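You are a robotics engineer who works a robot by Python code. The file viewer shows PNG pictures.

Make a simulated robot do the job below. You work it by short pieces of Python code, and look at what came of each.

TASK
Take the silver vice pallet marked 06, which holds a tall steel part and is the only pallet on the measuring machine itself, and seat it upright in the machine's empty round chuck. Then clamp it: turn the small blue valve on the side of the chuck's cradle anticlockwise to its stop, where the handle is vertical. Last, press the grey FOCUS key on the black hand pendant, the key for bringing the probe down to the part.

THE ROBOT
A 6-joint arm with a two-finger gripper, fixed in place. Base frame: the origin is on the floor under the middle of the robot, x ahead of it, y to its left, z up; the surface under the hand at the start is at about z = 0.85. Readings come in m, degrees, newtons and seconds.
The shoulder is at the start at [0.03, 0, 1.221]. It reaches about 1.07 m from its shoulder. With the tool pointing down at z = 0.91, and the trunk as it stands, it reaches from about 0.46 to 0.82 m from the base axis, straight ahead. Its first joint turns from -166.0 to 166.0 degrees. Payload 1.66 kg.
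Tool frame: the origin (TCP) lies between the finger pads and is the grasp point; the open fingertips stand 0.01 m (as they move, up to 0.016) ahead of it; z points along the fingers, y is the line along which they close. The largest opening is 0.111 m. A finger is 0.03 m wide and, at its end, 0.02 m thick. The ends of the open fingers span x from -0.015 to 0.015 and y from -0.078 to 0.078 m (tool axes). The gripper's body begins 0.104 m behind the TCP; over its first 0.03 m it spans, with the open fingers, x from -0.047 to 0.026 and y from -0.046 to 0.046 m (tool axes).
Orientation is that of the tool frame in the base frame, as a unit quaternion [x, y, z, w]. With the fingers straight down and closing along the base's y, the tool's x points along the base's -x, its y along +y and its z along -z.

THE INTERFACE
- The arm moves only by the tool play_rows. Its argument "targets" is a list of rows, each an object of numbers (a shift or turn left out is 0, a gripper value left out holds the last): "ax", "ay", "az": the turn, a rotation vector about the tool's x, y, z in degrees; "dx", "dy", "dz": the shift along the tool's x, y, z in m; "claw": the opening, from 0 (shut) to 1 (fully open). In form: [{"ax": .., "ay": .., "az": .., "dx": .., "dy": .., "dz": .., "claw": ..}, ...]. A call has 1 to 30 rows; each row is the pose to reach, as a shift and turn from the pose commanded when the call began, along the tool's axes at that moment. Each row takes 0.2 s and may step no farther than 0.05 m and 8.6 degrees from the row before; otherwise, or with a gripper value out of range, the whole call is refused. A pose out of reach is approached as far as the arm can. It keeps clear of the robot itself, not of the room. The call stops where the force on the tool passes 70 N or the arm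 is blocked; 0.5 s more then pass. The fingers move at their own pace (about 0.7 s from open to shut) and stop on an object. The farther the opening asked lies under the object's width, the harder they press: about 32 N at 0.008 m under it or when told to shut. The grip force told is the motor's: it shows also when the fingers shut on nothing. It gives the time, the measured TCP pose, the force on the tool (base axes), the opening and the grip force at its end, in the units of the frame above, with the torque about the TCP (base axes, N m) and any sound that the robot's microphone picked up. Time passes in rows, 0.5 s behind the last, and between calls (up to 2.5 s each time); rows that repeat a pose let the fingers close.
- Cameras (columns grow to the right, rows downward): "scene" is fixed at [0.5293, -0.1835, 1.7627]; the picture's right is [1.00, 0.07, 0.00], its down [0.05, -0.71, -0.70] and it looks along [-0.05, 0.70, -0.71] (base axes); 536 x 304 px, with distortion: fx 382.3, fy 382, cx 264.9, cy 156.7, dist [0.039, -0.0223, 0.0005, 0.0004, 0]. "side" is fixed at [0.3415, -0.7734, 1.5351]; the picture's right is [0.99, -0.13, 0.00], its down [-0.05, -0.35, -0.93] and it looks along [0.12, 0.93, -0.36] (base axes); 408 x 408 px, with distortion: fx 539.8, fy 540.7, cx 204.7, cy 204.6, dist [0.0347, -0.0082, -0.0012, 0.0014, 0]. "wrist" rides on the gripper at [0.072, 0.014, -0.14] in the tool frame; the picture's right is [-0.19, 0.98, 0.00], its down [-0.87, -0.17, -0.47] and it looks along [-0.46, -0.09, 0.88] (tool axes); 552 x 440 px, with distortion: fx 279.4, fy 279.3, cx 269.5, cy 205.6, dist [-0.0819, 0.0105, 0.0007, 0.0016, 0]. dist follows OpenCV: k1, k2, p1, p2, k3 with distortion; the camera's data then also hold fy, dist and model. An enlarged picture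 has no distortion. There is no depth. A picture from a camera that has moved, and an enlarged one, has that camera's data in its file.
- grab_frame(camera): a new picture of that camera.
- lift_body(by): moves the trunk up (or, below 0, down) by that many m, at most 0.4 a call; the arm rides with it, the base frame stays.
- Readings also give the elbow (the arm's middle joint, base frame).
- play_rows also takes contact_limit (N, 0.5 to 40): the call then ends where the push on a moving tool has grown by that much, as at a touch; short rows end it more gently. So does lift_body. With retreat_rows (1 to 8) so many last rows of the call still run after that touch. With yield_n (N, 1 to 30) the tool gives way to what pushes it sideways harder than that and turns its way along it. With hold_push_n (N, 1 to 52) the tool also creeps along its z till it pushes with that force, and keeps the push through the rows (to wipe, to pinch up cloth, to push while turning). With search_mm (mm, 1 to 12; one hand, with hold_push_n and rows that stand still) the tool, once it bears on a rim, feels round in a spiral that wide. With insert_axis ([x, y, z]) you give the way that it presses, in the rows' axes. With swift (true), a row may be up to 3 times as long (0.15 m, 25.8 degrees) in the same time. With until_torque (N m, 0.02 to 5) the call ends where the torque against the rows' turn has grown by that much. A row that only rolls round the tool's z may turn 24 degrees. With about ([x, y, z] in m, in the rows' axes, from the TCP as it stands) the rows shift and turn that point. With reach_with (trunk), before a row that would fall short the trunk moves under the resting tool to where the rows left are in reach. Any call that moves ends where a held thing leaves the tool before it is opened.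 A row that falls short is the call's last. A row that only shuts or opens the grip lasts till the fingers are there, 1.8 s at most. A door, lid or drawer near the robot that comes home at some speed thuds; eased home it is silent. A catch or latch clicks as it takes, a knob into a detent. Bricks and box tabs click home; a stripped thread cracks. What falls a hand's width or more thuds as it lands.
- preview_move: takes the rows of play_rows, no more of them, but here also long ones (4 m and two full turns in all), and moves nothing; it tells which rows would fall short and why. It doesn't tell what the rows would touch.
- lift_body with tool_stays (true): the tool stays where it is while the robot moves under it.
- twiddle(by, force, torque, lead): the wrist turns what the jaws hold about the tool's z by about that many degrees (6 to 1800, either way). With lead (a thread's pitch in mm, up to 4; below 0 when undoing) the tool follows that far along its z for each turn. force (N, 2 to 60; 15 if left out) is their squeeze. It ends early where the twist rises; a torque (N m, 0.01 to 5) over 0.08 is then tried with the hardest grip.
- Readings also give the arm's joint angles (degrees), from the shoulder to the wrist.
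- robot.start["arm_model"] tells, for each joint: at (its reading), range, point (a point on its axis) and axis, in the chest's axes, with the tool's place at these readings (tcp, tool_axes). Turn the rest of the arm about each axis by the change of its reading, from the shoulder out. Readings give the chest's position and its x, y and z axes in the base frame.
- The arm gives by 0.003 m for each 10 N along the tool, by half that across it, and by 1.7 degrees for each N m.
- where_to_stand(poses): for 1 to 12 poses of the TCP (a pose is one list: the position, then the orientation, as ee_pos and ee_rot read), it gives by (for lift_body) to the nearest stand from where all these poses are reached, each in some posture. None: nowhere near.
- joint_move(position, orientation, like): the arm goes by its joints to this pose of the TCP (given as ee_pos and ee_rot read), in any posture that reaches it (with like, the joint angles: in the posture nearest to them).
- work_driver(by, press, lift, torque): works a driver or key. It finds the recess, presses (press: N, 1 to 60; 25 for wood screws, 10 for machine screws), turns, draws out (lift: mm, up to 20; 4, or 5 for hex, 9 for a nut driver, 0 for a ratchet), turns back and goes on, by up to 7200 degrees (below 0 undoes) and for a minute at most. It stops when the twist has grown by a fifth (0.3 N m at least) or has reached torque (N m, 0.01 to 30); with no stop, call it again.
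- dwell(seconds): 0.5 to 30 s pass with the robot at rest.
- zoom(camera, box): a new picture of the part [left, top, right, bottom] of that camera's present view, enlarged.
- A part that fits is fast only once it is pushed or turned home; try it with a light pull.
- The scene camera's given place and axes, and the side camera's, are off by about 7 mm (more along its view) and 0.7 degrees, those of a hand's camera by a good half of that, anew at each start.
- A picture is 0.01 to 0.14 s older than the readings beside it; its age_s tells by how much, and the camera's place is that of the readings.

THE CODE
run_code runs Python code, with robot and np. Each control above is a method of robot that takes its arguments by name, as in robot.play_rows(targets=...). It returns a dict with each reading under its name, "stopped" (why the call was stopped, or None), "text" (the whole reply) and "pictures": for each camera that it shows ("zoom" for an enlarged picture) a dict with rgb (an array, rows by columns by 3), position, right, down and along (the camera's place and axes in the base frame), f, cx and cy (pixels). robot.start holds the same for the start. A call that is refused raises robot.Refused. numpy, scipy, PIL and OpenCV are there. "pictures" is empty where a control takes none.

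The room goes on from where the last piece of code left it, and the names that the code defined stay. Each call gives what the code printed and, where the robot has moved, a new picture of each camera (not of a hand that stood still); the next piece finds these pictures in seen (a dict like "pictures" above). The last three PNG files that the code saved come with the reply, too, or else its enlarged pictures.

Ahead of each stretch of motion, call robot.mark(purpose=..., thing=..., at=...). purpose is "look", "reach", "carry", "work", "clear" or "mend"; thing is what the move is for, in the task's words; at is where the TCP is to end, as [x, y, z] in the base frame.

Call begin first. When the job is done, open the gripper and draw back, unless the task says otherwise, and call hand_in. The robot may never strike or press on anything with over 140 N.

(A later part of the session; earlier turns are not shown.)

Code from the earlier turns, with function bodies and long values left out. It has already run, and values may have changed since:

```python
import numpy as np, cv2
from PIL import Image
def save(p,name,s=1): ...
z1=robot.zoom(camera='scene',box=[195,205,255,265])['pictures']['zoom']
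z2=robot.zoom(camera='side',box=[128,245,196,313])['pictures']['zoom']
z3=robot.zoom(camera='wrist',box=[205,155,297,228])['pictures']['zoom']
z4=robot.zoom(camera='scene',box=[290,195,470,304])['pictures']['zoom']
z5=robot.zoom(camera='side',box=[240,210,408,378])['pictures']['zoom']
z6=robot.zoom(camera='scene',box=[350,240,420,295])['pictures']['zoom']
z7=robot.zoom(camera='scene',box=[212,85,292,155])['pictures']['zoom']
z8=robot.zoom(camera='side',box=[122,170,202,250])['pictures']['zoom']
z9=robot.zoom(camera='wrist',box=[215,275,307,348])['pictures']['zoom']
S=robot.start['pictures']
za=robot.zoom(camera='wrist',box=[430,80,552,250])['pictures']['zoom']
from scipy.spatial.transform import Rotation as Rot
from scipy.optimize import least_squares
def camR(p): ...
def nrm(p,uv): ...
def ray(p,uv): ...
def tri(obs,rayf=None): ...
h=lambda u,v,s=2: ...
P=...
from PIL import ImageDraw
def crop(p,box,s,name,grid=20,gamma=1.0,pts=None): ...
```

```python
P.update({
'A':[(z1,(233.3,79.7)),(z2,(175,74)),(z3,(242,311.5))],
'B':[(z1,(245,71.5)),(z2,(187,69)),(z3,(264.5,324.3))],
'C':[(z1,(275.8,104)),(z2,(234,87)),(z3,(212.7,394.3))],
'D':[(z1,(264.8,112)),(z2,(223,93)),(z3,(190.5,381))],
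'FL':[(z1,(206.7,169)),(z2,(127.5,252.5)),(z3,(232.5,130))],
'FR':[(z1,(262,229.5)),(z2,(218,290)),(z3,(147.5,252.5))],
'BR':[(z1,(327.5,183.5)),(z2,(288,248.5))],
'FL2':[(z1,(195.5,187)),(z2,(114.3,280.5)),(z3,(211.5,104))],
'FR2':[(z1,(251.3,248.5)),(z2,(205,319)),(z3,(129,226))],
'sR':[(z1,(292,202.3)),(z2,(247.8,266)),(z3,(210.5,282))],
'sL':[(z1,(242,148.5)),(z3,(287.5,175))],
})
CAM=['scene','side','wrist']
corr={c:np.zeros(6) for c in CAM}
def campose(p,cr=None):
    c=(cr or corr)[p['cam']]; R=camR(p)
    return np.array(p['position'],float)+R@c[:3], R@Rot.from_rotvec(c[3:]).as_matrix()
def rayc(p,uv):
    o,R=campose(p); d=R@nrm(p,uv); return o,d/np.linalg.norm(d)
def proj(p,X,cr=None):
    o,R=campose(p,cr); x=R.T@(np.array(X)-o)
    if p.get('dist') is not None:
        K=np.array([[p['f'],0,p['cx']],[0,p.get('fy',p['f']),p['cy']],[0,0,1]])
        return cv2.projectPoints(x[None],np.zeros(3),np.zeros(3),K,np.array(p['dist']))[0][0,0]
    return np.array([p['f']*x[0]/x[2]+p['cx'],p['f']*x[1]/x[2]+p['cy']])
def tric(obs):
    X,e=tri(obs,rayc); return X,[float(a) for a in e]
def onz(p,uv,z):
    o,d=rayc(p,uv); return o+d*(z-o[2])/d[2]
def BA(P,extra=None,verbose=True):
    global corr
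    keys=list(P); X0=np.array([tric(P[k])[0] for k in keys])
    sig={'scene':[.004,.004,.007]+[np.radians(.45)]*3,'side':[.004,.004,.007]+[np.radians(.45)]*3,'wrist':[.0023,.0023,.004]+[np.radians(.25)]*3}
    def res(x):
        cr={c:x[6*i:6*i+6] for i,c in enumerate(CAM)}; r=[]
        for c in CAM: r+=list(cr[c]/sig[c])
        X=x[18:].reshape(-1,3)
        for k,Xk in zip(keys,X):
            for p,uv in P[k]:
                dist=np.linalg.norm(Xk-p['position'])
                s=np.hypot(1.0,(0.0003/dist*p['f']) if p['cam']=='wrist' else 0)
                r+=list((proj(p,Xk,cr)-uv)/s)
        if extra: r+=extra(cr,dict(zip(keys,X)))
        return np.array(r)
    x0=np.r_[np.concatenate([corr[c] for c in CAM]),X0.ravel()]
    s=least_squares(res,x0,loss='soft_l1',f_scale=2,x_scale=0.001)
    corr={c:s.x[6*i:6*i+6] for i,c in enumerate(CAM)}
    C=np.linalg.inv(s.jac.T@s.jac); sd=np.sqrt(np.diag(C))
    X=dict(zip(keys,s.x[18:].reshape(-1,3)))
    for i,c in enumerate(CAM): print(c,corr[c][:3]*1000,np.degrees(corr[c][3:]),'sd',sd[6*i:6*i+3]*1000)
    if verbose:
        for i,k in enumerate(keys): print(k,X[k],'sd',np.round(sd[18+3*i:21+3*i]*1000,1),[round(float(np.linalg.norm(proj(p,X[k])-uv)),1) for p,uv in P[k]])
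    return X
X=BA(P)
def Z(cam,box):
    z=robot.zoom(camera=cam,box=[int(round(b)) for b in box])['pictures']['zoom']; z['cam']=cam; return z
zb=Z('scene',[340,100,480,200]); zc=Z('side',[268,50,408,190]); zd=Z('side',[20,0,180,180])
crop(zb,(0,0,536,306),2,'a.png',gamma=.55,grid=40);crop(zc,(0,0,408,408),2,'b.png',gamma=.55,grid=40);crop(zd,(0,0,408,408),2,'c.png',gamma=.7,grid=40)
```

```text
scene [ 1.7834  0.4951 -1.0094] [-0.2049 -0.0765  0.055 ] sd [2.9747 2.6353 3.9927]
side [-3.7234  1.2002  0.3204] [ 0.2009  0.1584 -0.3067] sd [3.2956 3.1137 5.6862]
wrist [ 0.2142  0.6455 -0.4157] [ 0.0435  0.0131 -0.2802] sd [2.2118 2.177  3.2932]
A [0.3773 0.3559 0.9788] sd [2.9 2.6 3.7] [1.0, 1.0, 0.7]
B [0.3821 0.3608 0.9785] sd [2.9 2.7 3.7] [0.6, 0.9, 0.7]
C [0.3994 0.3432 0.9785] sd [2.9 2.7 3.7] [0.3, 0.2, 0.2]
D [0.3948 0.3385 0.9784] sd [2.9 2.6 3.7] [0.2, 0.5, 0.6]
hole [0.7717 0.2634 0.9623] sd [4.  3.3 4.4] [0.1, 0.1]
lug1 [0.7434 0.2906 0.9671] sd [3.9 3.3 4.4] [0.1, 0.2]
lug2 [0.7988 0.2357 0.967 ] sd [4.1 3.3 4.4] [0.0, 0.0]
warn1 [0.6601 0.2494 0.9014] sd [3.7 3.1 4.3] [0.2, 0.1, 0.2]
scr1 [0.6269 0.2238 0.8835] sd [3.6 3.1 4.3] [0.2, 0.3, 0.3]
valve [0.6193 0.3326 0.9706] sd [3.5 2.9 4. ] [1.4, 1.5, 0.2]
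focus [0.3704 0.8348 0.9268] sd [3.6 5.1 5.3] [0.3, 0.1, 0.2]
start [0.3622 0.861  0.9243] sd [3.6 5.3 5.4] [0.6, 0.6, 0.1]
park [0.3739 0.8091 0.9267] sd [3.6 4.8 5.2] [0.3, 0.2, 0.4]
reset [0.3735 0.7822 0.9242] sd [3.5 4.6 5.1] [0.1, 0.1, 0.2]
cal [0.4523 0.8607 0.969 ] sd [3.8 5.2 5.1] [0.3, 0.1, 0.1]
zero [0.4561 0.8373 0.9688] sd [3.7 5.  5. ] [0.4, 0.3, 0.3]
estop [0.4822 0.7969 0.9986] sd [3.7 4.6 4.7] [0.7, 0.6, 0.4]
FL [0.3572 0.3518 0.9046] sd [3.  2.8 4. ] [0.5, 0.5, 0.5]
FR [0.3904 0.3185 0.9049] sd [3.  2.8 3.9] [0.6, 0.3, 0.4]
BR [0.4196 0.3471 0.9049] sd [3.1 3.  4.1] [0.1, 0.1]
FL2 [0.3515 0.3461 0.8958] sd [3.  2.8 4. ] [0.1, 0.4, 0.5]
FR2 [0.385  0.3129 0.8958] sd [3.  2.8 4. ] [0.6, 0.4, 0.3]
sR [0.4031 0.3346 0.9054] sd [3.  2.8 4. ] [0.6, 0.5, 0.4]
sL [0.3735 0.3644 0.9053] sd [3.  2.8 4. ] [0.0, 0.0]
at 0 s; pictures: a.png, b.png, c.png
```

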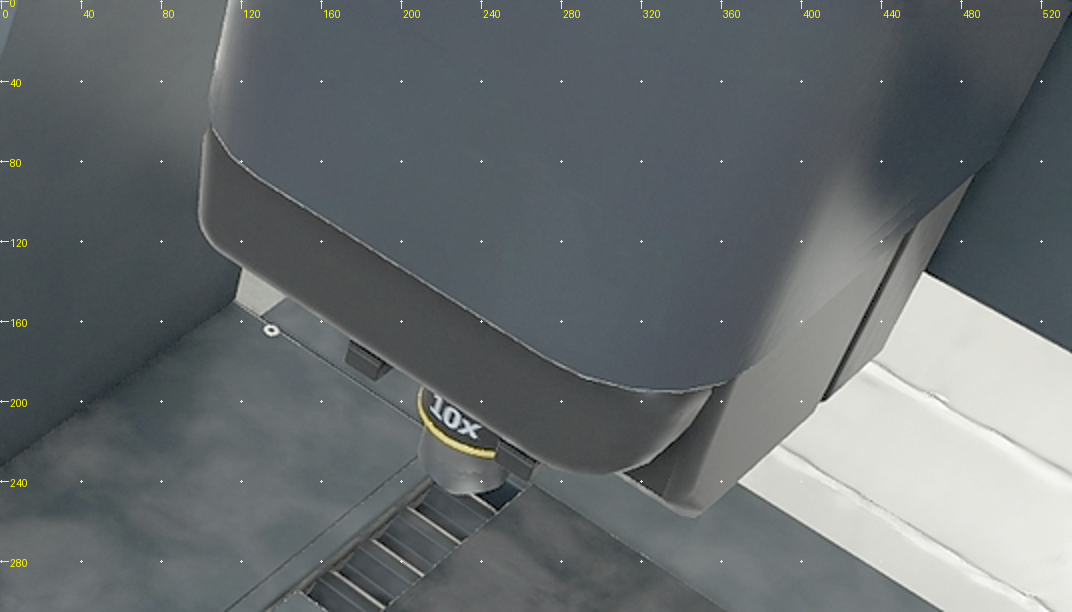

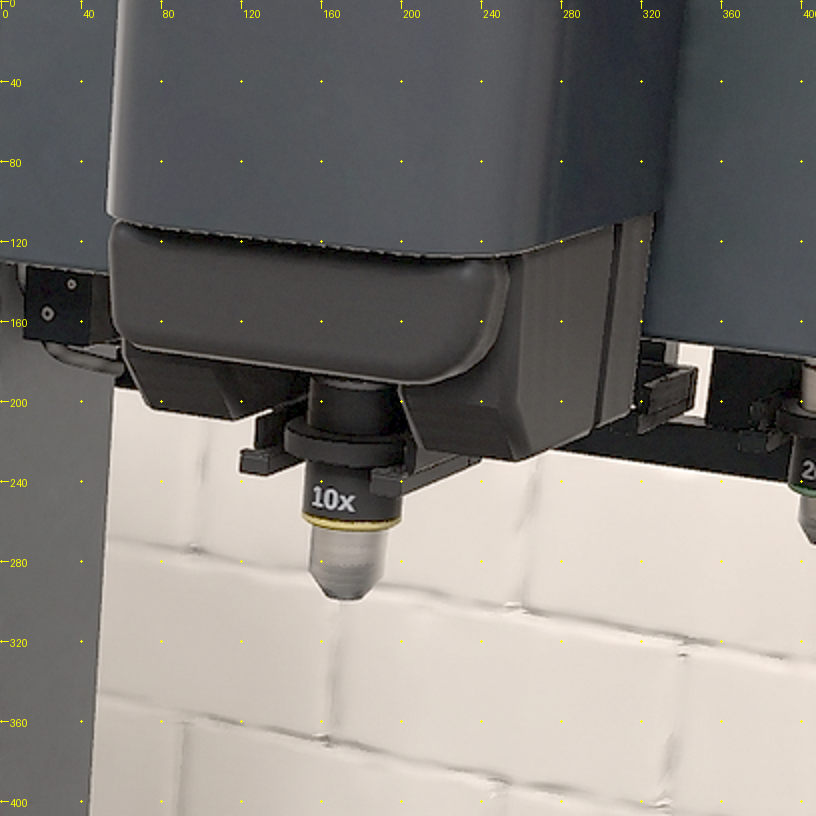

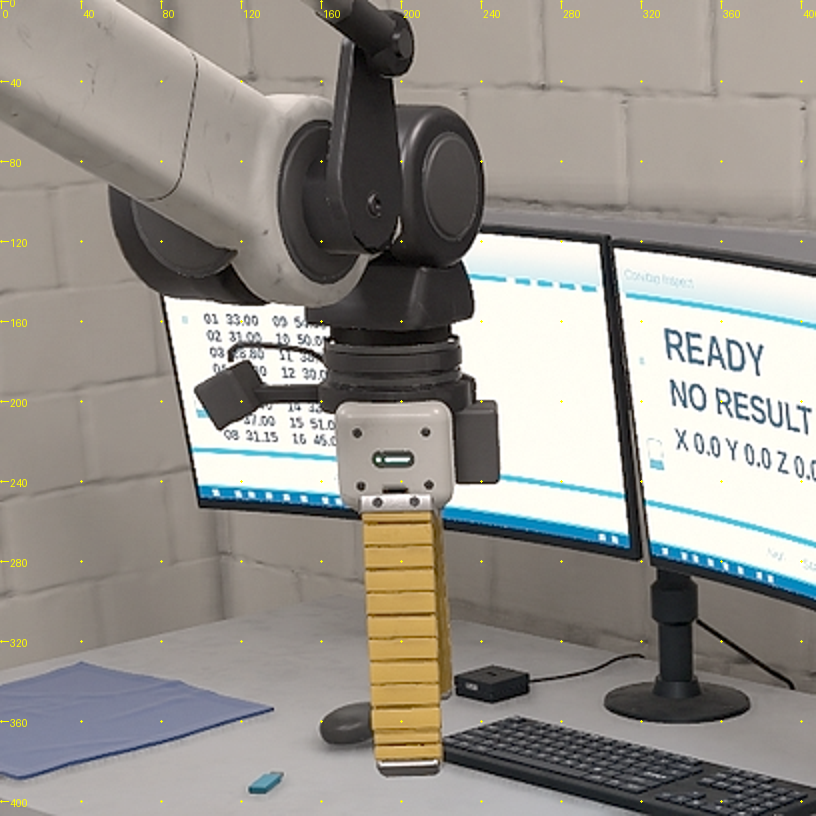

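```python
th=np.radians(-45.0)
MX=np.array([np.cos(th),np.sin(th),0]);MY=np.array([-np.sin(th),np.cos(th),0]);UP=np.array([0,0,1.])
O=X['hole'].copy();O[2]=0
def M(p): p=np.array(p)-O; return np.array([p@MX,p@MY,p[2]])
def W(m): return O+m[0]*MX+m[1]*MY+m[2]*UP
Q={'10x':[(zb,(227,208)),(zc,(166,249))],
'forkL':[(zb,(180,380)),(zc,(126,232))],
'forkR':[(zb,(256,231)),(zc,(192,242))],
'houseR':[(zb,(356,193)),(zc,(252,127))],
'houseL':[(zb,(106,65)),(zc,(58,109))],
'lowR':[(zb,(346,257)),(zc,(258,229))],
'led':[(z4,h(453,134)),(z5,h(318,106))],
'cube':[(z4,h(409,318)),(z5,h(317,237))],
'pin1':[(z4,h(403,401)),(z5,h(324,351))],
'pin2':[(z4,h(615,588)),(z5,h(539,421))],
'postRb':[(z4,h(881,438)),(z5,h(712,195))],
'forkRf':[(z4,h(797,515)),(z5,h(661,175))],
'forkLf':[(z4,h(347,148)),(z5,h(240,63))],
'basecornerL':[(z4,h(24,511)),(z5,h(3,533))],
'hose':[(z4,h(552,214)),(z5,h(428,177))],
'sideRf':[(z4,h(645,580)),(z5,h(561,360))],
'sideLf':[(z4,h(320,223)),(z5,h(229,163))],
}
for k,o in Q.items():
    x,e=tric(o); print(k,x,M(x),e)
for k in X: print(k,M(X[k]))
print('robot',M([0.03,0,1.22]))
# pallet heights
c=(X['sR']+X['sL'])/2; print('centre',c,M(c),(X['A']+X['B']+X['C']+X['D'])/4)
def onplane(p,uv,pt,n):
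    o,d=rayc(p,uv); return o+d*((pt-o)@n)/(d@n)
for nm,uv in [('FR2 bottom',(205.3,342)),('base FR bottom',(213.5,359.5)),('base BR bottom',(283.5,317.5)),('base BR top',(283.5,301)),('BR2',(301.5,262)),('BR3',(301.5,283)),('BR4',(294,294)),('screw',(254.5,296))]:
    print(nm,M(onplane(z2,uv,X['FR'],MX))-M(c)*[1,1,0])
v=c-S['side']['position'];v[2]=0;v/=np.linalg.norm(v)
for nm,uv in [('stud L',(190,363)),('stud R',(232,362)),('stud low L',(192,372)),('stud low R',(231,371))]:
    print(nm,onplane(z2,uv,c,v)-c*[1,1,0])
print('stud bottom front',onplane(z2,(211,381.5),c-0.008*v,v))
```

```text
10x [0.7266 0.2833 1.2733] [-0.0459 -0.0178  1.2733] [0.6, 0.6]
forkL [0.6571 0.1317 1.3218] [ 0.0121 -0.1742  1.3218] [11.1, 11.1]
forkR [0.735  0.2565 1.2844] [-0.021  -0.0308  1.2844] [0.6, 0.6]
houseR [0.7478 0.2032 1.3715] [ 0.0257 -0.0595  1.3715] [0.2, 0.2]
houseL [0.6424 0.286  1.3721] [-0.1074 -0.0754  1.3721] [0.8, 0.8]
lowR [0.7707 0.2281 1.2991] [ 0.0243 -0.0256  1.2991] [0.6, 0.6]
led [0.7242 0.3507 1.028 ] [-0.0953  0.0282  1.028 ] [0.3, 0.3]
cube [0.7062 0.2856 0.9911] [-0.062  -0.0307  0.9911] [0.3, 0.3]
pin1 [0.7125 0.2806 0.9338] [-0.054  -0.0297  0.9338] [0.0, 0.0]
pin2 [0.7875 0.204  0.9355] [ 0.0531 -0.0308  0.9355] [0.2, 0.2]
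postRb [0.8633 0.2213 1.0342] [0.0945 0.035  1.0342] [0.1, 0.1]
forkRf [0.8121 0.1704 1.0703] [ 0.0943 -0.0372  1.0703] [0.7, 0.7]
forkLf [0.6718 0.3112 1.0693] [-0.1044 -0.0368  1.0693] [0.4, 0.4]
basecornerL [0.5567 0.2556 0.8626] [-0.1465 -0.1575  0.8626] [0.1, 0.1]
hose [0.7731 0.3358 0.9949] [-0.0502  0.0522  0.9949] [3.9, 3.9]
sideRf [0.7875 0.1898 0.9741] [ 0.0633 -0.0409  0.9741] [0.0, 0.0]
sideLf [0.6685 0.3088 1.0202] [-0.1051 -0.0408  1.0202] [0.8, 0.8]
A [-0.3443 -0.2135  0.9788]
B [-0.3443 -0.2066  0.9785]
C [-0.3196 -0.2068  0.9785]
D [-0.3196 -0.2134  0.9784]
hole [0.     0.     0.9623]
lug1 [-0.0392 -0.0007  0.9671]
lug2 [ 0.0388 -0.0004  0.967 ]
warn1 [-0.0689 -0.0888  0.9014]
scr1 [-0.0744 -0.1304  0.8835]
valve [-0.1567 -0.0589  0.9706]
focus [-0.6878  0.1203  0.9268]
start [-0.7121  0.133   0.9243]
park [-0.6672  0.1046  0.9267]
reset [-0.6484  0.0853  0.9242]
cal [-0.6482  0.1965  0.969 ]
zero [-0.629   0.1827  0.9688]
estop [-0.5819  0.1725  0.9986]
FL [-0.3556 -0.2306  0.9046]
FR [-0.3085 -0.2307  0.9049]
BR [-0.3082 -0.1898  0.9049]
FL2 [-0.3556 -0.2386  0.8958]
FR2 [-0.3084 -0.2384  0.8958]
sR [-0.311  -0.2103  0.9054]
sL [-0.353  -0.2102  0.9053]
robot [-0.3382 -0.7107  1.22  ]
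centre [0.3883 0.3495 0.9053] [-0.332  -0.2103  0.9053] [0.3884 0.3496 0.9785]
FR2 bottom [ 0.0234 -0.0284  0.8856]
base FR bottom [ 0.0234 -0.024   0.8758]
base BR bottom [0.0234 0.0175 0.8751]
base BR top [0.0234 0.0177 0.8825]
BR2 [0.0234 0.0289 0.895 ]
BR3 [0.0234 0.0287 0.8856]
BR4 [0.0234 0.0241 0.8828]
screw [0.0234 0.0005 0.8926]
stud L [-0.0082  0.0003  0.8544]
stud R [ 0.0085 -0.0004  0.8541]
stud low L [-0.0075  0.0003  0.8503]
stud low R [ 0.008  -0.0003  0.85  ]
stud bottom front [0.3879 0.3415 0.8505]
at 0 s; pictures: none, as the robot has not moved
```

```python
ze=Z('scene',[105,60,195,170]); zf=Z('wrist',[60,180,260,400]); zg=Z('wrist',[300,140,500,360])
crop(ze,(130,0,410,306),3,'a.png',gamma=.8,grid=40);crop(zf,(0,0,552,440),2,'b.png',gamma=.8,grid=40);crop(zg,(0,0,552,440),2,'c.png',gamma=.8,grid=40)
for nm,uv in [('colFL',(636/2.5,458/2.5)),('colFR',(700/2.5,512/2.5)),('colBR',(900/2.5,375/2.5)),('tableFL',(271/2.5,709/2.5))]:
    x=onz(S['scene'],uv,0.85);print(nm,x,M(x))
for uv in [h(487,312),h(590,328),h(530,274),h(546,366),h(450,176),h(378,245),h(706,388),h(636,458)]:
    print(M(onz(z6,uv,0.9623)),M(onz(z6,uv,0.967)))
```

```text
colFL [0.4426 0.5915 0.85  ] [-0.4647 -0.0007  0.85  ]
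colFR [0.5262 0.5126 0.85  ] [-0.3498  0.0026  0.85  ]
colBR [0.7873 0.7637 0.85  ] [-0.3427  0.3648  0.85  ]
tableFL [0.1065 0.2379 0.85  ] [-0.4523 -0.4884  0.85  ]
[-0.0079 -0.0064  0.9623] [-0.007  -0.0092  0.967 ]
[0.008  0.0065 0.9623] [0.0088 0.0036 0.967 ]
[-0.0074  0.0072  0.9623] [-0.0065  0.0043  0.967 ]
[ 0.0072 -0.0071  0.9623] [ 0.0081 -0.0099  0.967 ]
[-0.0321  0.0131  0.9623] [-0.0311  0.0101  0.967 ]
[-0.032  -0.011   0.9623] [-0.031  -0.0138  0.967 ]
[0.0313 0.0132 0.9623] [0.032  0.0103 0.967 ]
[ 0.031  -0.0099  0.9623] [ 0.0317 -0.0127  0.967 ]
at 0 s; pictures: a.png, b.png, c.png
```

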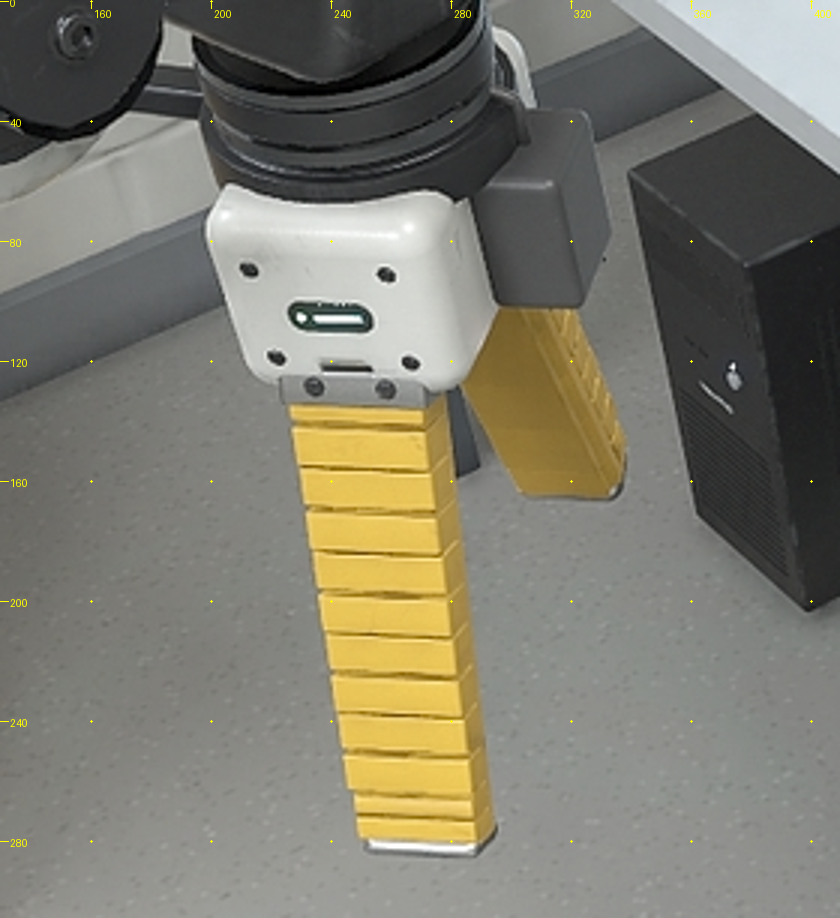

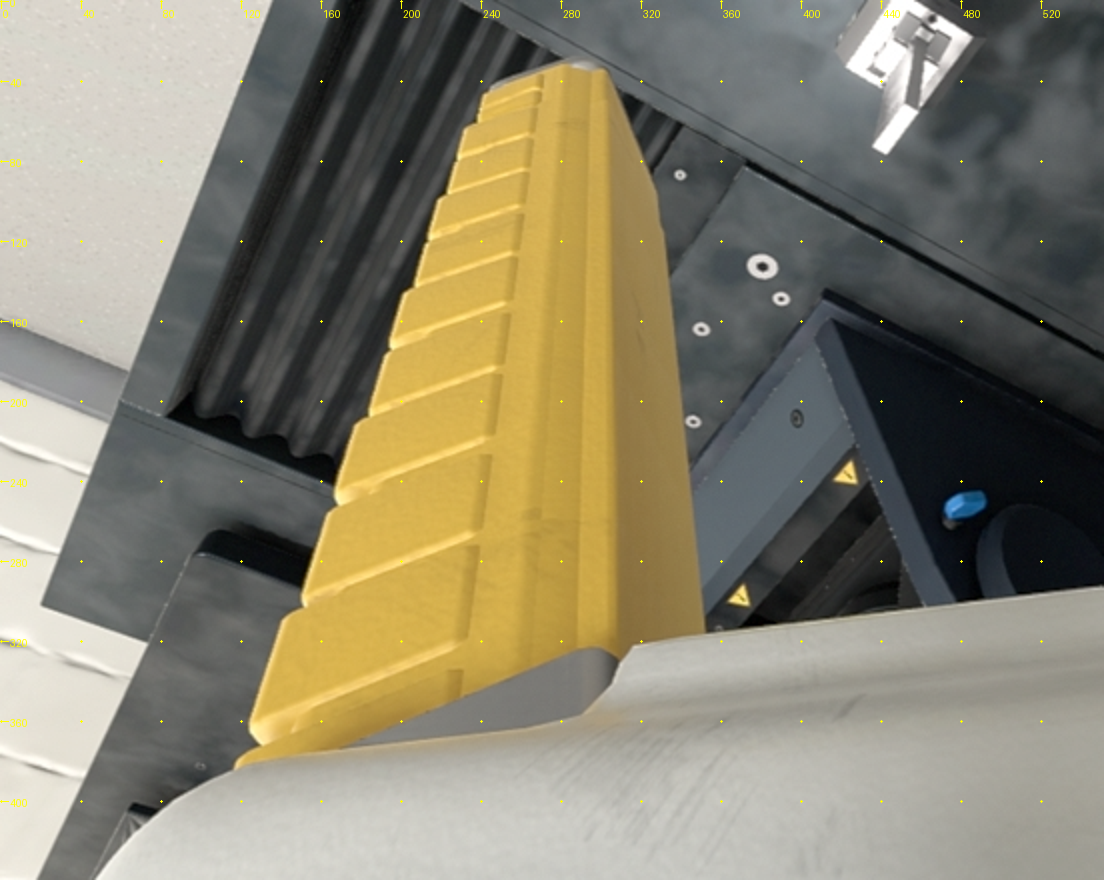

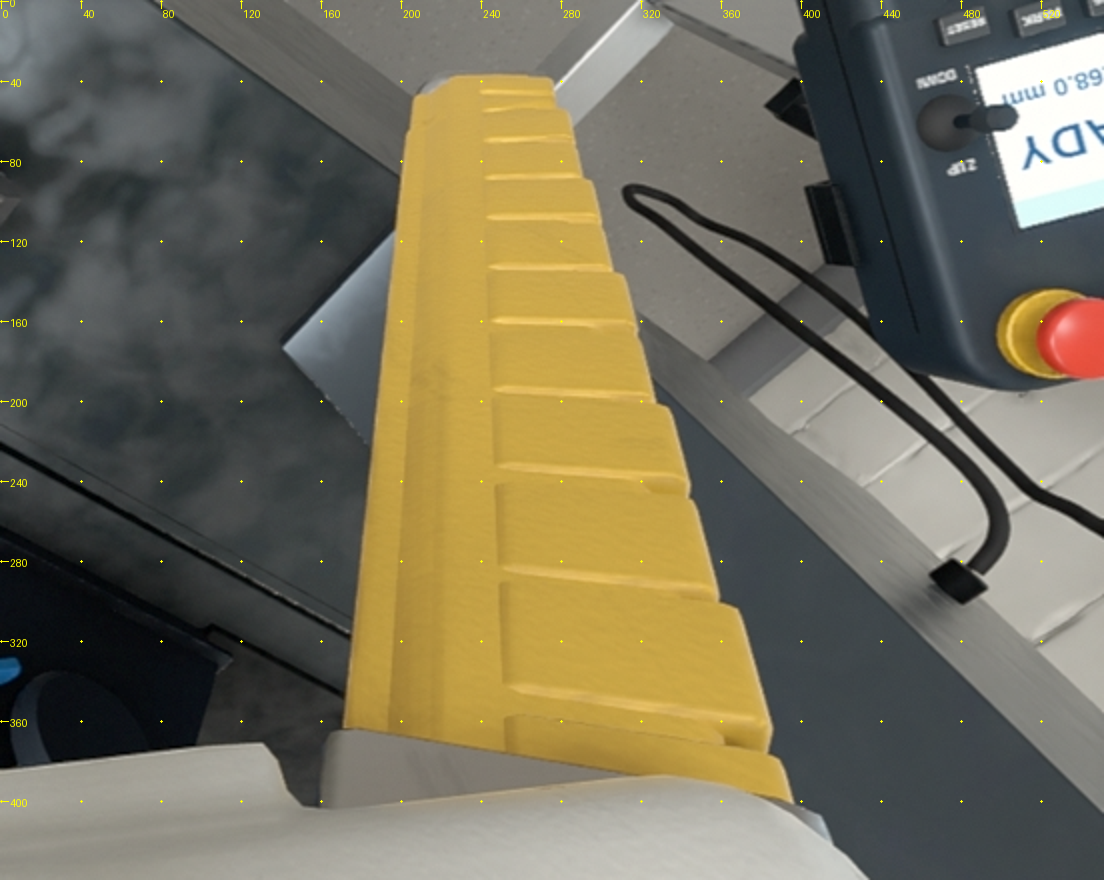

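```python
T0=np.array(robot.start['ee_pos']);R0=Rot.from_quat(robot.start['ee_rot']).as_matrix()
def intool(p,uv,xx,T=T0,R=R0):
    return R.T@(onplane(p,uv,T+R[:,0]*xx,R[:,0])-T)
for z,L in [(zf,[(303,35),(305,100),(306,200),(307,326),(240,47),(200,148),(124,362),(286,31)]),(zg,[(206,48),(203,66),(195,130),(186,220),(171,362),(276,38),(312,138),(386,362),(225,37)])]:
    for uv in L: print(uv,intool(z,uv,0.015),intool(z,uv,0.018))
for uv in [(328,96),(331,116),(352,315)]: print(uv,intool(zf,uv,-0.015))
for uv in [(303,164),(333,166),(285,128)]: print('scene',uv,intool(ze,uv,0.015),intool(ze,uv,-0.015))
print(robot.start['text'])
```

```text
(303, 35) [ 0.015  -0.0526 -0.0083] [ 0.018  -0.0489 -0.0155]
(305, 100) [ 0.015  -0.039  -0.0454] [ 0.018  -0.0361 -0.0506]
(306, 200) [ 0.015  -0.0276 -0.0778] [ 0.018  -0.0252 -0.0812]
(307, 326) [ 0.015  -0.0195 -0.1006] [ 0.018  -0.0177 -0.1027]
(240, 47) [ 0.015  -0.0714 -0.0091] [ 0.018  -0.0667 -0.0163]
(200, 148) [ 0.015  -0.0571 -0.0579] [ 0.018  -0.0531 -0.0624]
(124, 362) [ 0.015  -0.0427 -0.1025] [ 0.018  -0.0395 -0.1046]
(286, 31) [ 0.015  -0.0598 -0.003 ] [ 0.018  -0.0557 -0.0105]
(206, 48) [ 0.015   0.0556 -0.008 ] [ 0.018   0.0534 -0.0152]
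(203, 66) [ 0.015   0.0514 -0.0191] [ 0.018   0.0494 -0.0258]
(195, 130) [ 0.015   0.0405 -0.0489] [ 0.018   0.0391 -0.0539]
(186, 220) [ 0.015   0.0313 -0.0754] [ 0.018   0.0304 -0.079 ]
(171, 362) [ 0.015   0.0227 -0.0997] [ 0.018   0.0222 -0.1019]
(276, 38) [ 0.015   0.0731 -0.0093] [ 0.018   0.0699 -0.0166]
(312, 138) [ 0.015   0.0585 -0.0581] [ 0.018   0.0561 -0.0626]
(386, 362) [ 0.015   0.0446 -0.1028] [ 0.018   0.0429 -0.1049]
(225, 37) [ 0.015   0.0625 -0.0025] [ 0.018   0.0598 -0.0101]
(328, 96) [-0.015  -0.0603  0.0071]
(331, 116) [-0.015  -0.0554 -0.0058]
(352, 315) [-0.015  -0.0297 -0.0774]
scene (303, 164) [0.015  0.0743 0.0205] [-0.015   0.004  -0.0398]
scene (333, 166) [0.015  0.1398 0.0776] [-0.015   0.0626  0.0112]
scene (285, 128) [ 0.015   0.0569 -0.0311] [-0.015  -0.0116 -0.0861]
t: 0.0
ee_pos: [0.2589, 0.4147, 1.2057]
ee_rot: [0.0, 1.0, 0.0, 0.0]
ft_force: [-0.3, -0.4, 0.3]
moment: [0.0, -0.01, -0.04]
gripper_width: 0.1109
grip_force: 0.1
joint angles: [-61.0, 8.7, 0.0, 113.2, 0.0, 90.0, 61.0]
elbow: [0.0589, 0.0496, 1.5923]
trunk travel left (down, up): [-0.218, 0.372]
chest position: [0.0, -0.0005, 1.2201]
chest axes: [[1.0, 0.0004, 0.0], [-0.0004, 1.0, 0.0], [0.0, 0.0, 1.0]]
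at 0 s; pictures: none, as the robot has not moved
```

```python
def frame(z,x):
    z=np.array(z,float);z/=np.linalg.norm(z);x=np.array(x,float);x=x-(x@z)*z;x/=np.linalg.norm(x)
    return np.array([x,np.cross(z,x),z]).T
def Rtilt(t):
    t=np.radians(t);return frame(MY*np.sin(t)-UP*np.cos(t),-MY)
def pose(p,R): return [float(a) for a in list(p)+list(Rot.from_matrix(R).as_quat())]
pc=np.array([0.3884,0.3495,0])
for t in (30,35,40,45,50):
    R=Rtilt(t)
    g=pc+0.008*MY+0.903*UP
    ps=[pose(g,R),pose(g+0.13*UP,R),pose(g-0.06*R[:,2]+0.02*UP,R),pose(W([0,0.008,0.99]),R),pose(W([0,0.008,1.04]),R)]
    print(t,robot.where_to_stand(poses=ps)['text'],'|',robot.where_to_stand(poses=ps[:1])['text'],'|',robot.where_to_stand(poses=ps[3:])['text'])
Rv0=frame(MX,-MY);Rv1=frame(MX,UP)
print(robot.where_to_stand(poses=[pose(X['valve'],Rv0),pose(X['valve'],Rv1),pose(X['valve']-.05*MX,Rv0),pose(X['valve']-.05*MX,Rv1)])['text'])
pts=np.array([X[k] for k in ['focus','start','park','reset','cal','zero']]);_,_,Vt=np.linalg.svd(pts-pts.mean(0));n=Vt[2]*np.sign(Vt[2][2]);print(n,(pts-pts.mean(0))@n)
row=X['start']-X['reset'];row/=np.linalg.norm(row);print(row)
for a in (0,10,20,30):
    z=-n*np.cos(np.radians(a))+row*np.sin(np.radians(a))
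    print(a,robot.where_to_stand(poses=[pose(X['focus']+0.012*n,frame(z,-row))])['text'])
```

```text
30 by: -0.1 | by: -0.1 | by: 0.0
35 by: -0.1 | by: -0.1 | by: 0.0
40 by: -0.2 | by: -0.2 | by: 0.0
45 by: -0.2 | by: -0.2 | by: 0.0
50 by: -0.2 | by: -0.2 | by: 0.0
by: -0.2
[-0.4404 -0.0662  0.8954] [ 0.0001 -0.0002  0.0002 -0.0001  0.0001 -0.0002]
[-0.1423  0.9898  0.0022]
0 by: None
10 by: None
20 by: 0.0
30 by: 0.0
at 0 s; pictures: scene, wrist, side
```

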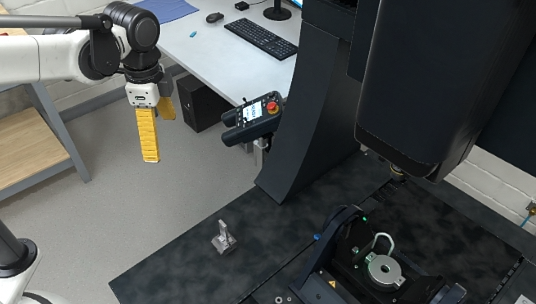

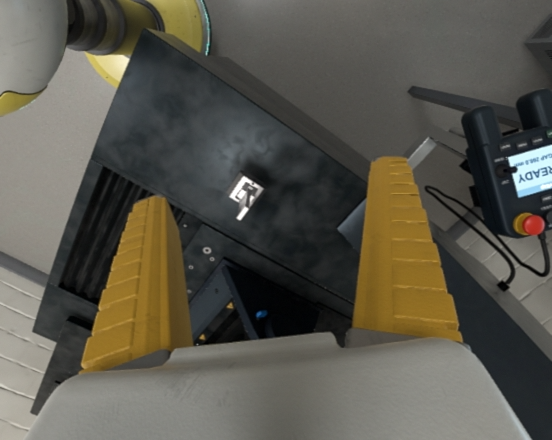

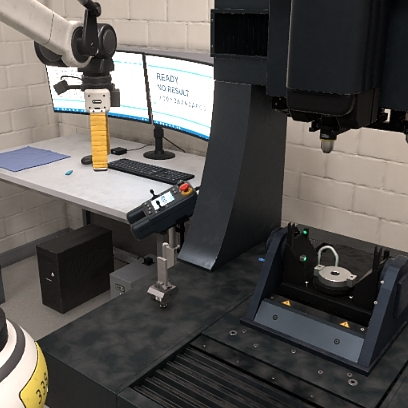

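```python
from scipy.spatial.transform import Slerp
from scipy.interpolate import CubicSpline, PchipInterpolator
TILT=40; Rg=Rtilt(TILT)
g=pc+0.008*MY+0.904*UP
allp=[pose(g,Rg),pose(g-0.09*Rg[:,2],Rg),pose(W([0,.008,.99]),Rg),pose(W([0,.008,1.04]),Rg),pose(X['valve'],Rv0),pose(X['valve'],Rv1),pose(X['focus']+0.012*n,frame(-n*np.cos(.45)+row*np.sin(.45),-row))]
print(robot.where_to_stand(poses=allp)['text'])
cur={'p':T0.copy(),'R':R0.copy()}
def rep(r):
    print({k:r.get(k) for k in ['stopped','t','ee_pos','ee_rot','ft_force','moment','gripper_width','grip_force','joint angles','trunk travel left (down, up)']})
    extra=[l for l in r['text'].split('\n') if l.split(':')[0] not in ['t','ee_pos','ee_rot','ft_force','moment','gripper_width','grip_force','joint angles','elbow','trunk travel left (down, up)','chest position','chest axes']]
    print(extra)
    Rm=Rot.from_quat(r['ee_rot']).as_matrix()
    print('M',M(r['ee_pos']),'err mm',(np.array(r['ee_pos'])-cur['p'])*1000,'rot err',np.degrees(Rot.from_matrix(cur['R'].T@Rm).as_rotvec()))
def sync(r): cur['p']=np.array(r['ee_pos']);cur['R']=Rot.from_quat(r['ee_rot']).as_matrix()
def mkrows(poses):
    rows=[]
    for q in poses:
        d=cur['R'].T@(q[0]-cur['p']);a=np.degrees(Rot.from_matrix(cur['R'].T@q[1]).as_rotvec())
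        r=dict(dx=d[0],dy=d[1],dz=d[2],ax=a[0],ay=a[1],az=a[2])
        if len(q)>2 and q[2] is not None: r['claw']=q[2]
        rows.append({k:round(float(v),5) for k,v in r.items()})
    return rows
def ease(u,a=.25):
    v=1/(1-a)
    return v*u*u/(2*a) if u<a else (1-v*(1-u)**2/(2*a) if u>1-a else v*(u-a/2))
def path(wps,n,claw=None,knots=None,easing=True):
    ps=np.array([cur['p']]+[w[0] for w in wps]);Rs=Rot.from_matrix([cur['R']]+[w[1] for w in wps])
    if knots is None:
        seg=[max(np.linalg.norm(ps[i+1]-ps[i]),(Rs[i].inv()*Rs[i+1]).magnitude()*0.3,1e-5) for i in range(len(wps))]
        knots=np.r_[0,np.cumsum(seg)]/np.sum(seg)
    knots=np.array(knots,float);knots[-1]=1
    sp=PchipInterpolator(knots,np.array([M(p) for p in ps]));sl=Slerp(knots,Rs)
    out=[]
    for i in range(1,n+1):
        s=min(1,ease(i/n) if easing else i/n)
        out.append((W(sp(s)),sl(s).as_matrix(),claw(s) if callable(claw) else claw))
    return out
def steps(poses):
    ps=[(cur['p'],cur['R'])]+list(poses)
    return max(np.linalg.norm(b[0]-a[0]) for a,b in zip(ps,ps[1:])),max(np.degrees(Rot.from_matrix(a[1].T@b[1]).magnitude()) for a,b in zip(ps,ps[1:]))
def prev(poses):
    print('steps',steps(poses)); t=robot.preview_move(targets=mkrows(poses))['text']; print(t); return t
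def go(poses,**kw):
    global last
    r=robot.play_rows(targets=mkrows(poses),**kw); last=r
    cur['p']=np.array(poses[-1][0]);cur['R']=np.array(poses[-1][1])
    rep(r)
    if r['stopped']: sync(r)
    return r
robot.mark(purpose='reach',thing='silver vice pallet 06',at=[float(a) for a in g])
r=robot.lift_body(by=-0.2); cur['p']=T0-0.2*UP; rep(r)
pl=path([(g-0.09*Rg[:,2],Rg)],11,claw=0.8)
prev(pl+[(g,Rg)])
```

```text
by: -0.2
{'stopped': None, 't': 3.0, 'ee_pos': [0.2616, 0.4148, 1.0038], 'ee_rot': [0.0, 1.0, 0.0, 0.0], 'ft_force': [0.1, 1.3, 0.5], 'moment': [-0.02, -0.01, -0.01], 'gripper_width': 0.1109, 'grip_force': 0.0, 'joint angles': [-61.0, 8.7, 0.0, 113.3, 0.0, 90.0, 60.9], 'trunk travel left (down, up)': [-0.018, 0.572]}
[]
M [-0.4677 -0.2536  1.0038] err mm [ 2.7  0.1 -1.9] rot err [0. 0. 0.]
steps (np.float64(0.08999999999999996), np.float64(7.213129832984134))
every row is in reach
at 3 s; pictures: scene, wrist, side
```

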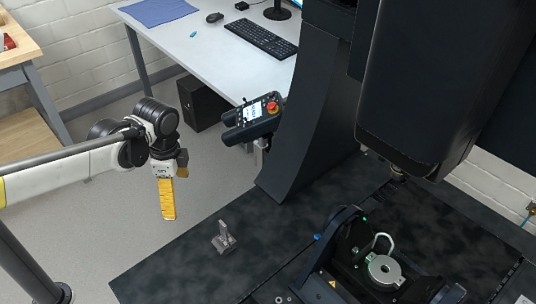

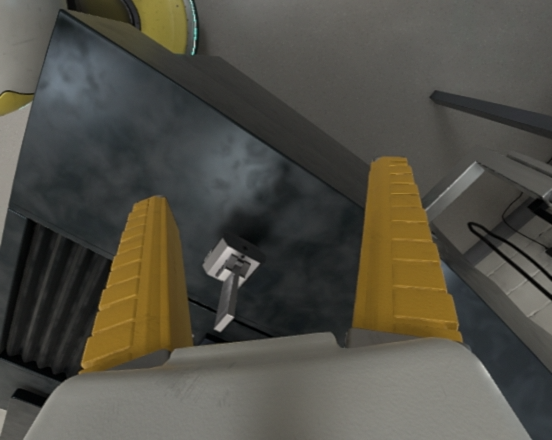

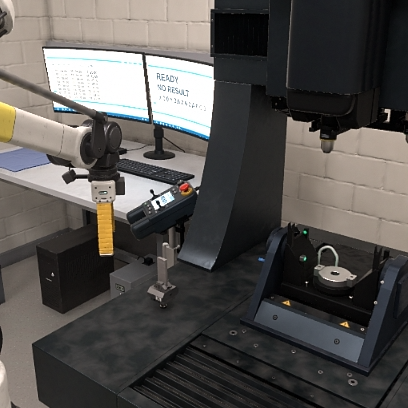

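```python
r1=r
w1=dict(seen['wrist']);w1['cam']='wrist'
print({a:b for a,b in w1.items() if a!='rgb'})
y1=Z('wrist',[165,230,300,338])
pk=['A','B','C','D','FL','FR','BR','FL2','FR2','sR','sL']
pp=[proj(y1,X[k]) for k in pk];print(dict(zip(pk,np.round(pp,1))))
crop(y1,(130,10,420,430),3,'a.png',gamma=.8,pts=pp)
y1s=Z('side',[60,160,160,260]); y1c=Z('scene',[130,150,210,230])
```

```text
{'position': array([0.1889, 0.429 , 1.1451]), 'right': array([ 0.1879,  0.9822, -0.0002]), 'down': array([ 0.8662, -0.1657,  0.4713]), 'along': array([ 0.4629, -0.0887, -0.8819]), 'f': 279.4, 'cx': 269.5, 'cy': 205.6, 'fy': 279.3, 'dist': array([-0.0819,  0.0105,  0.0007,  0.0016,  0.    ]), 'model': 'radial', 'age_s': 0.02, 'cam': 'wrist'}
{'A': array([258. , 344.6]), 'B': array([285.2, 355.6]), 'C': array([228.8, 416.9]), 'D': array([203.3, 405.7]), 'FL': array([262. ,  68.9]), 'FR': array([178.3, 179.6]), 'BR': array([300.2, 240.2]), 'FL2': array([241.3,  36.3]), 'FR2': array([161. , 146.6]), 'sR': array([244.2, 206. ]), 'sL': array([321.3, 111.1])}
at 3 s; pictures: a.png
```

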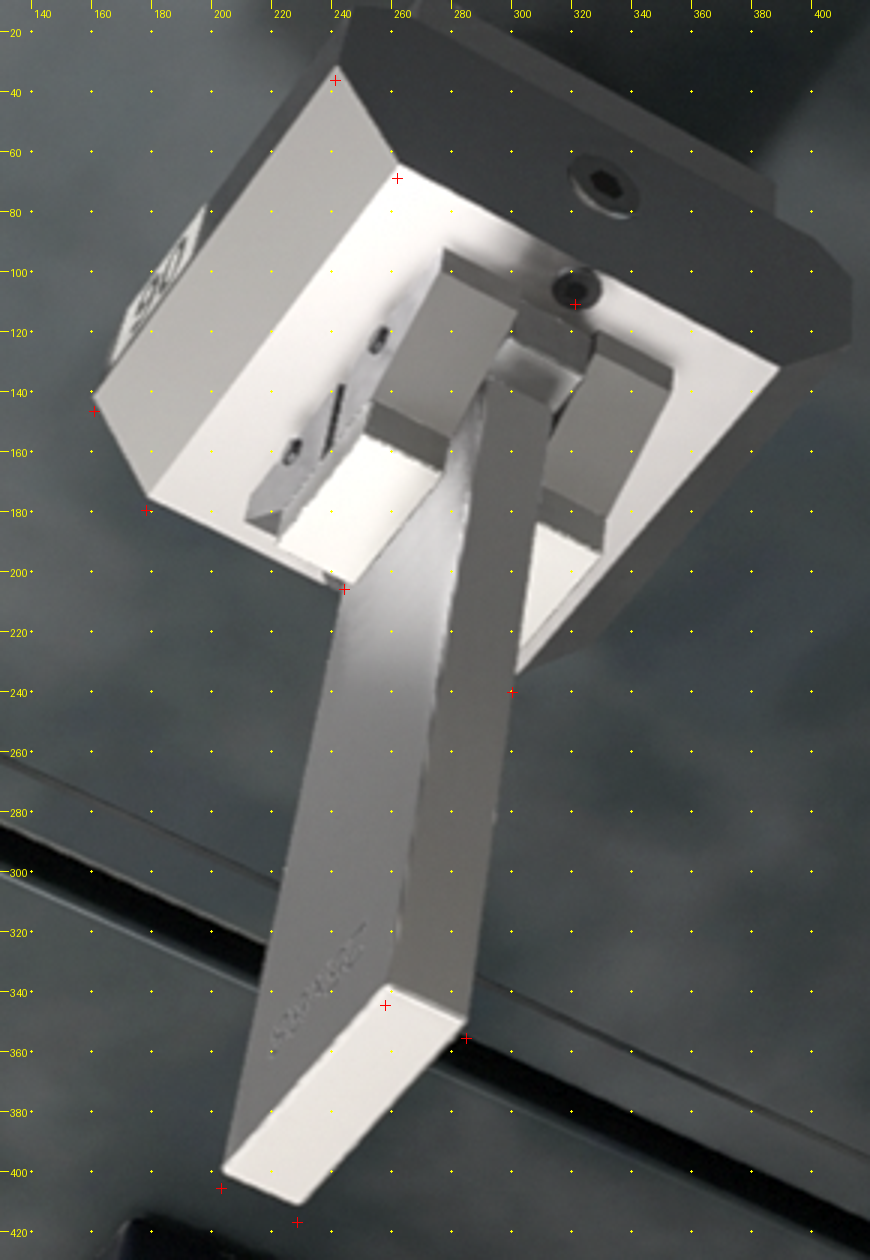

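```python
for k,uv in {'A':(258.3,337.3),'B':(285.3,349.7),'C':(229.3,411.3),'D':(203.3,399.3),'FL':(262.3,63.7),'FR':(178.3,175),'FL2':(241.7,31.3),'FR2':(160.5,142),'sL':(321.5,105.7)}.items(): P[k].append((y1,uv))
P['BL']=[(z3,(352.5,204.5)),(y1,(389.7,132))]
X=BA(P,verbose=False)
pc=(X['A']+X['B']+X['C']+X['D'])/4;print(pc,X['FL']);pc[2]=0
g=pc+0.008*MY+0.904*UP
cur['p']=np.array([0.260,0.4145,1.004])
pl=path([(g-0.085*Rg[:,2],Rg)],11,claw=0.8)
for q in pl[::2]:
    print(np.round([M(q[0]+q[1]@np.array([-.015,s*.078,.016]))-M(pc) for s in (-1,1)],3).tolist())
robot.mark(purpose='reach',thing='silver vice pallet 06',at=[float(a) for a in g])
r2=go(pl)
```

```text
scene [ 2.3469  1.1947 -3.2308] [-0.1924 -0.1197  0.1599] sd [2.9535 2.5921 3.3082]
side [-3.2356  1.6408 -4.0829] [ 0.1421  0.1244 -0.1432] sd [3.2248 2.9106 4.3427]
wrist [ 0.9726  0.2683 -0.9265] [ 0.2782  0.0131 -0.3131] sd [2.1375 2.1271 3.2356]
[0.3874 0.3503 0.9762] [0.3558 0.3526 0.9019]
[[-0.066, -0.088, 0.987], [-0.178, 0.02, 0.988]]
[[-0.036, -0.077, 0.98], [-0.162, 0.015, 0.987]]
[[0.002, -0.061, 0.973], [-0.139, 0.005, 0.983]]
[[0.037, -0.045, 0.968], [-0.114, -0.007, 0.978]]
[[0.067, -0.03, 0.967], [-0.088, -0.02, 0.97]]
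[[0.078, -0.025, 0.966], [-0.078, -0.025, 0.966]]
{'stopped': None, 't': 5.5, 'ee_pos': [0.3542, 0.3171, 0.9711], 'ee_rot': [-0.359, 0.868, 0.133, 0.315], 'ft_force': [0.1, -0.3, 0.1], 'moment': [0.04, 0.01, 0.03], 'gripper_width': 0.0891, 'grip_force': 0.6, 'joint angles': [-43.8, -10.2, 0.0, 131.3, 1.3, 49.9, -1.6], 'trunk travel left (down, up)': [-0.018, 0.572]}
["joints allow a turn about the tool's z of: [170.0, -170.0]"]
M [-0.3332 -0.2572  0.9711] err mm [-0.2518 -0.2659  1.9862] rot err [-0.2316 -0.0041  0.1449]
at 6 s; pictures: scene, wrist, side
```

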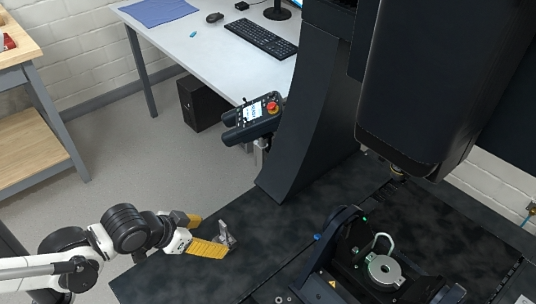

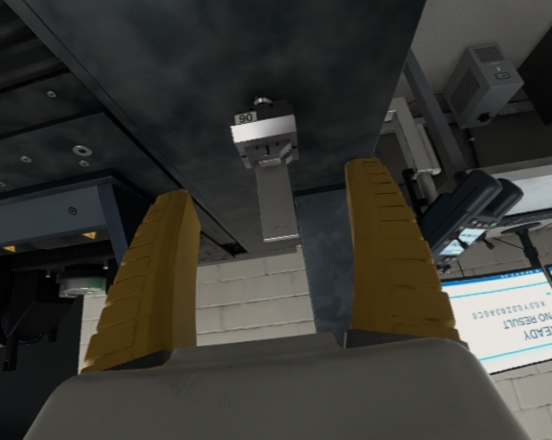

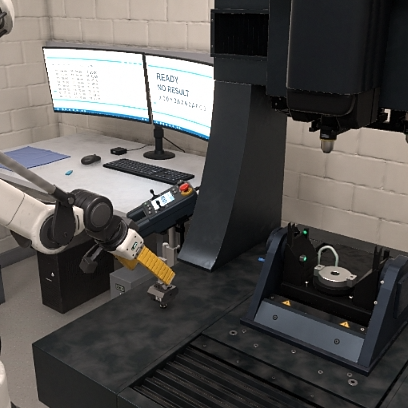

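```python
w2=dict(seen['wrist']);w2['cam']='wrist'
y2=Z('wrist',[165,90,365,250]); y2b=Z('wrist',[0,190,150,310]); y2c=Z('wrist',[415,165,535,261])
pk=['A','B','C','D','FL','FR','BR','BL','FL2','FR2','sR','sL']
pp=[proj(y2,X[k]) for k in pk];print(dict(zip(pk,np.round(pp,1))))
crop(y2,(160,5,400,435),3,'a.png',gamma=.7,pts=pp)
pk=['hole','lug1','lug2','warn1','scr1']
pp=[proj(y2b,X[k]) for k in pk];print(dict(zip(pk,np.round(pp,1))))
crop(y2b,(0,0,552,440),2,'b.png',gamma=.7,pts=pp,grid=40)
pk=['focus','start','park','reset','cal','zero']
pp=[proj(y2c,X[k]) for k in pk];print(dict(zip(pk,np.round(pp,1))))
crop(y2c,(0,0,552,440),2,'c.png',gamma=.7,pts=pp,grid=40)
```

```text
{'A': array([352. , 386.9]), 'B': array([353.4, 393.4]), 'C': array([262.6, 407.8]), 'D': array([258. , 400.8]), 'FL': array([347.6, 104.8]), 'FR': array([180.4, 137.6]), 'BR': array([213.7, 210.6]), 'BL': array([355.7, 184.1]), 'FL2': array([340.6,  59.6]), 'FR2': array([170.1,  93.5]), 'sR': array([206.8, 176.8]), 'sL': array([343.9, 151. ])}
{'hole': array([328.7, 347.8]), 'lug1': array([401.8, 346.9]), 'lug2': array([253. , 368.8]), 'warn1': array([337.4, 156.2]), 'scr1': array([272.3,  78.7])}
{'focus': array([302.9, 265.9]), 'start': array([340.6, 260.5]), 'park': array([274. , 262.4]), 'reset': array([250.8, 249.9]), 'cal': array([161.6, 406.5]), 'zero': array([133.7, 406.8])}
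at 6 s; pictures: a.png, b.png, c.png
```

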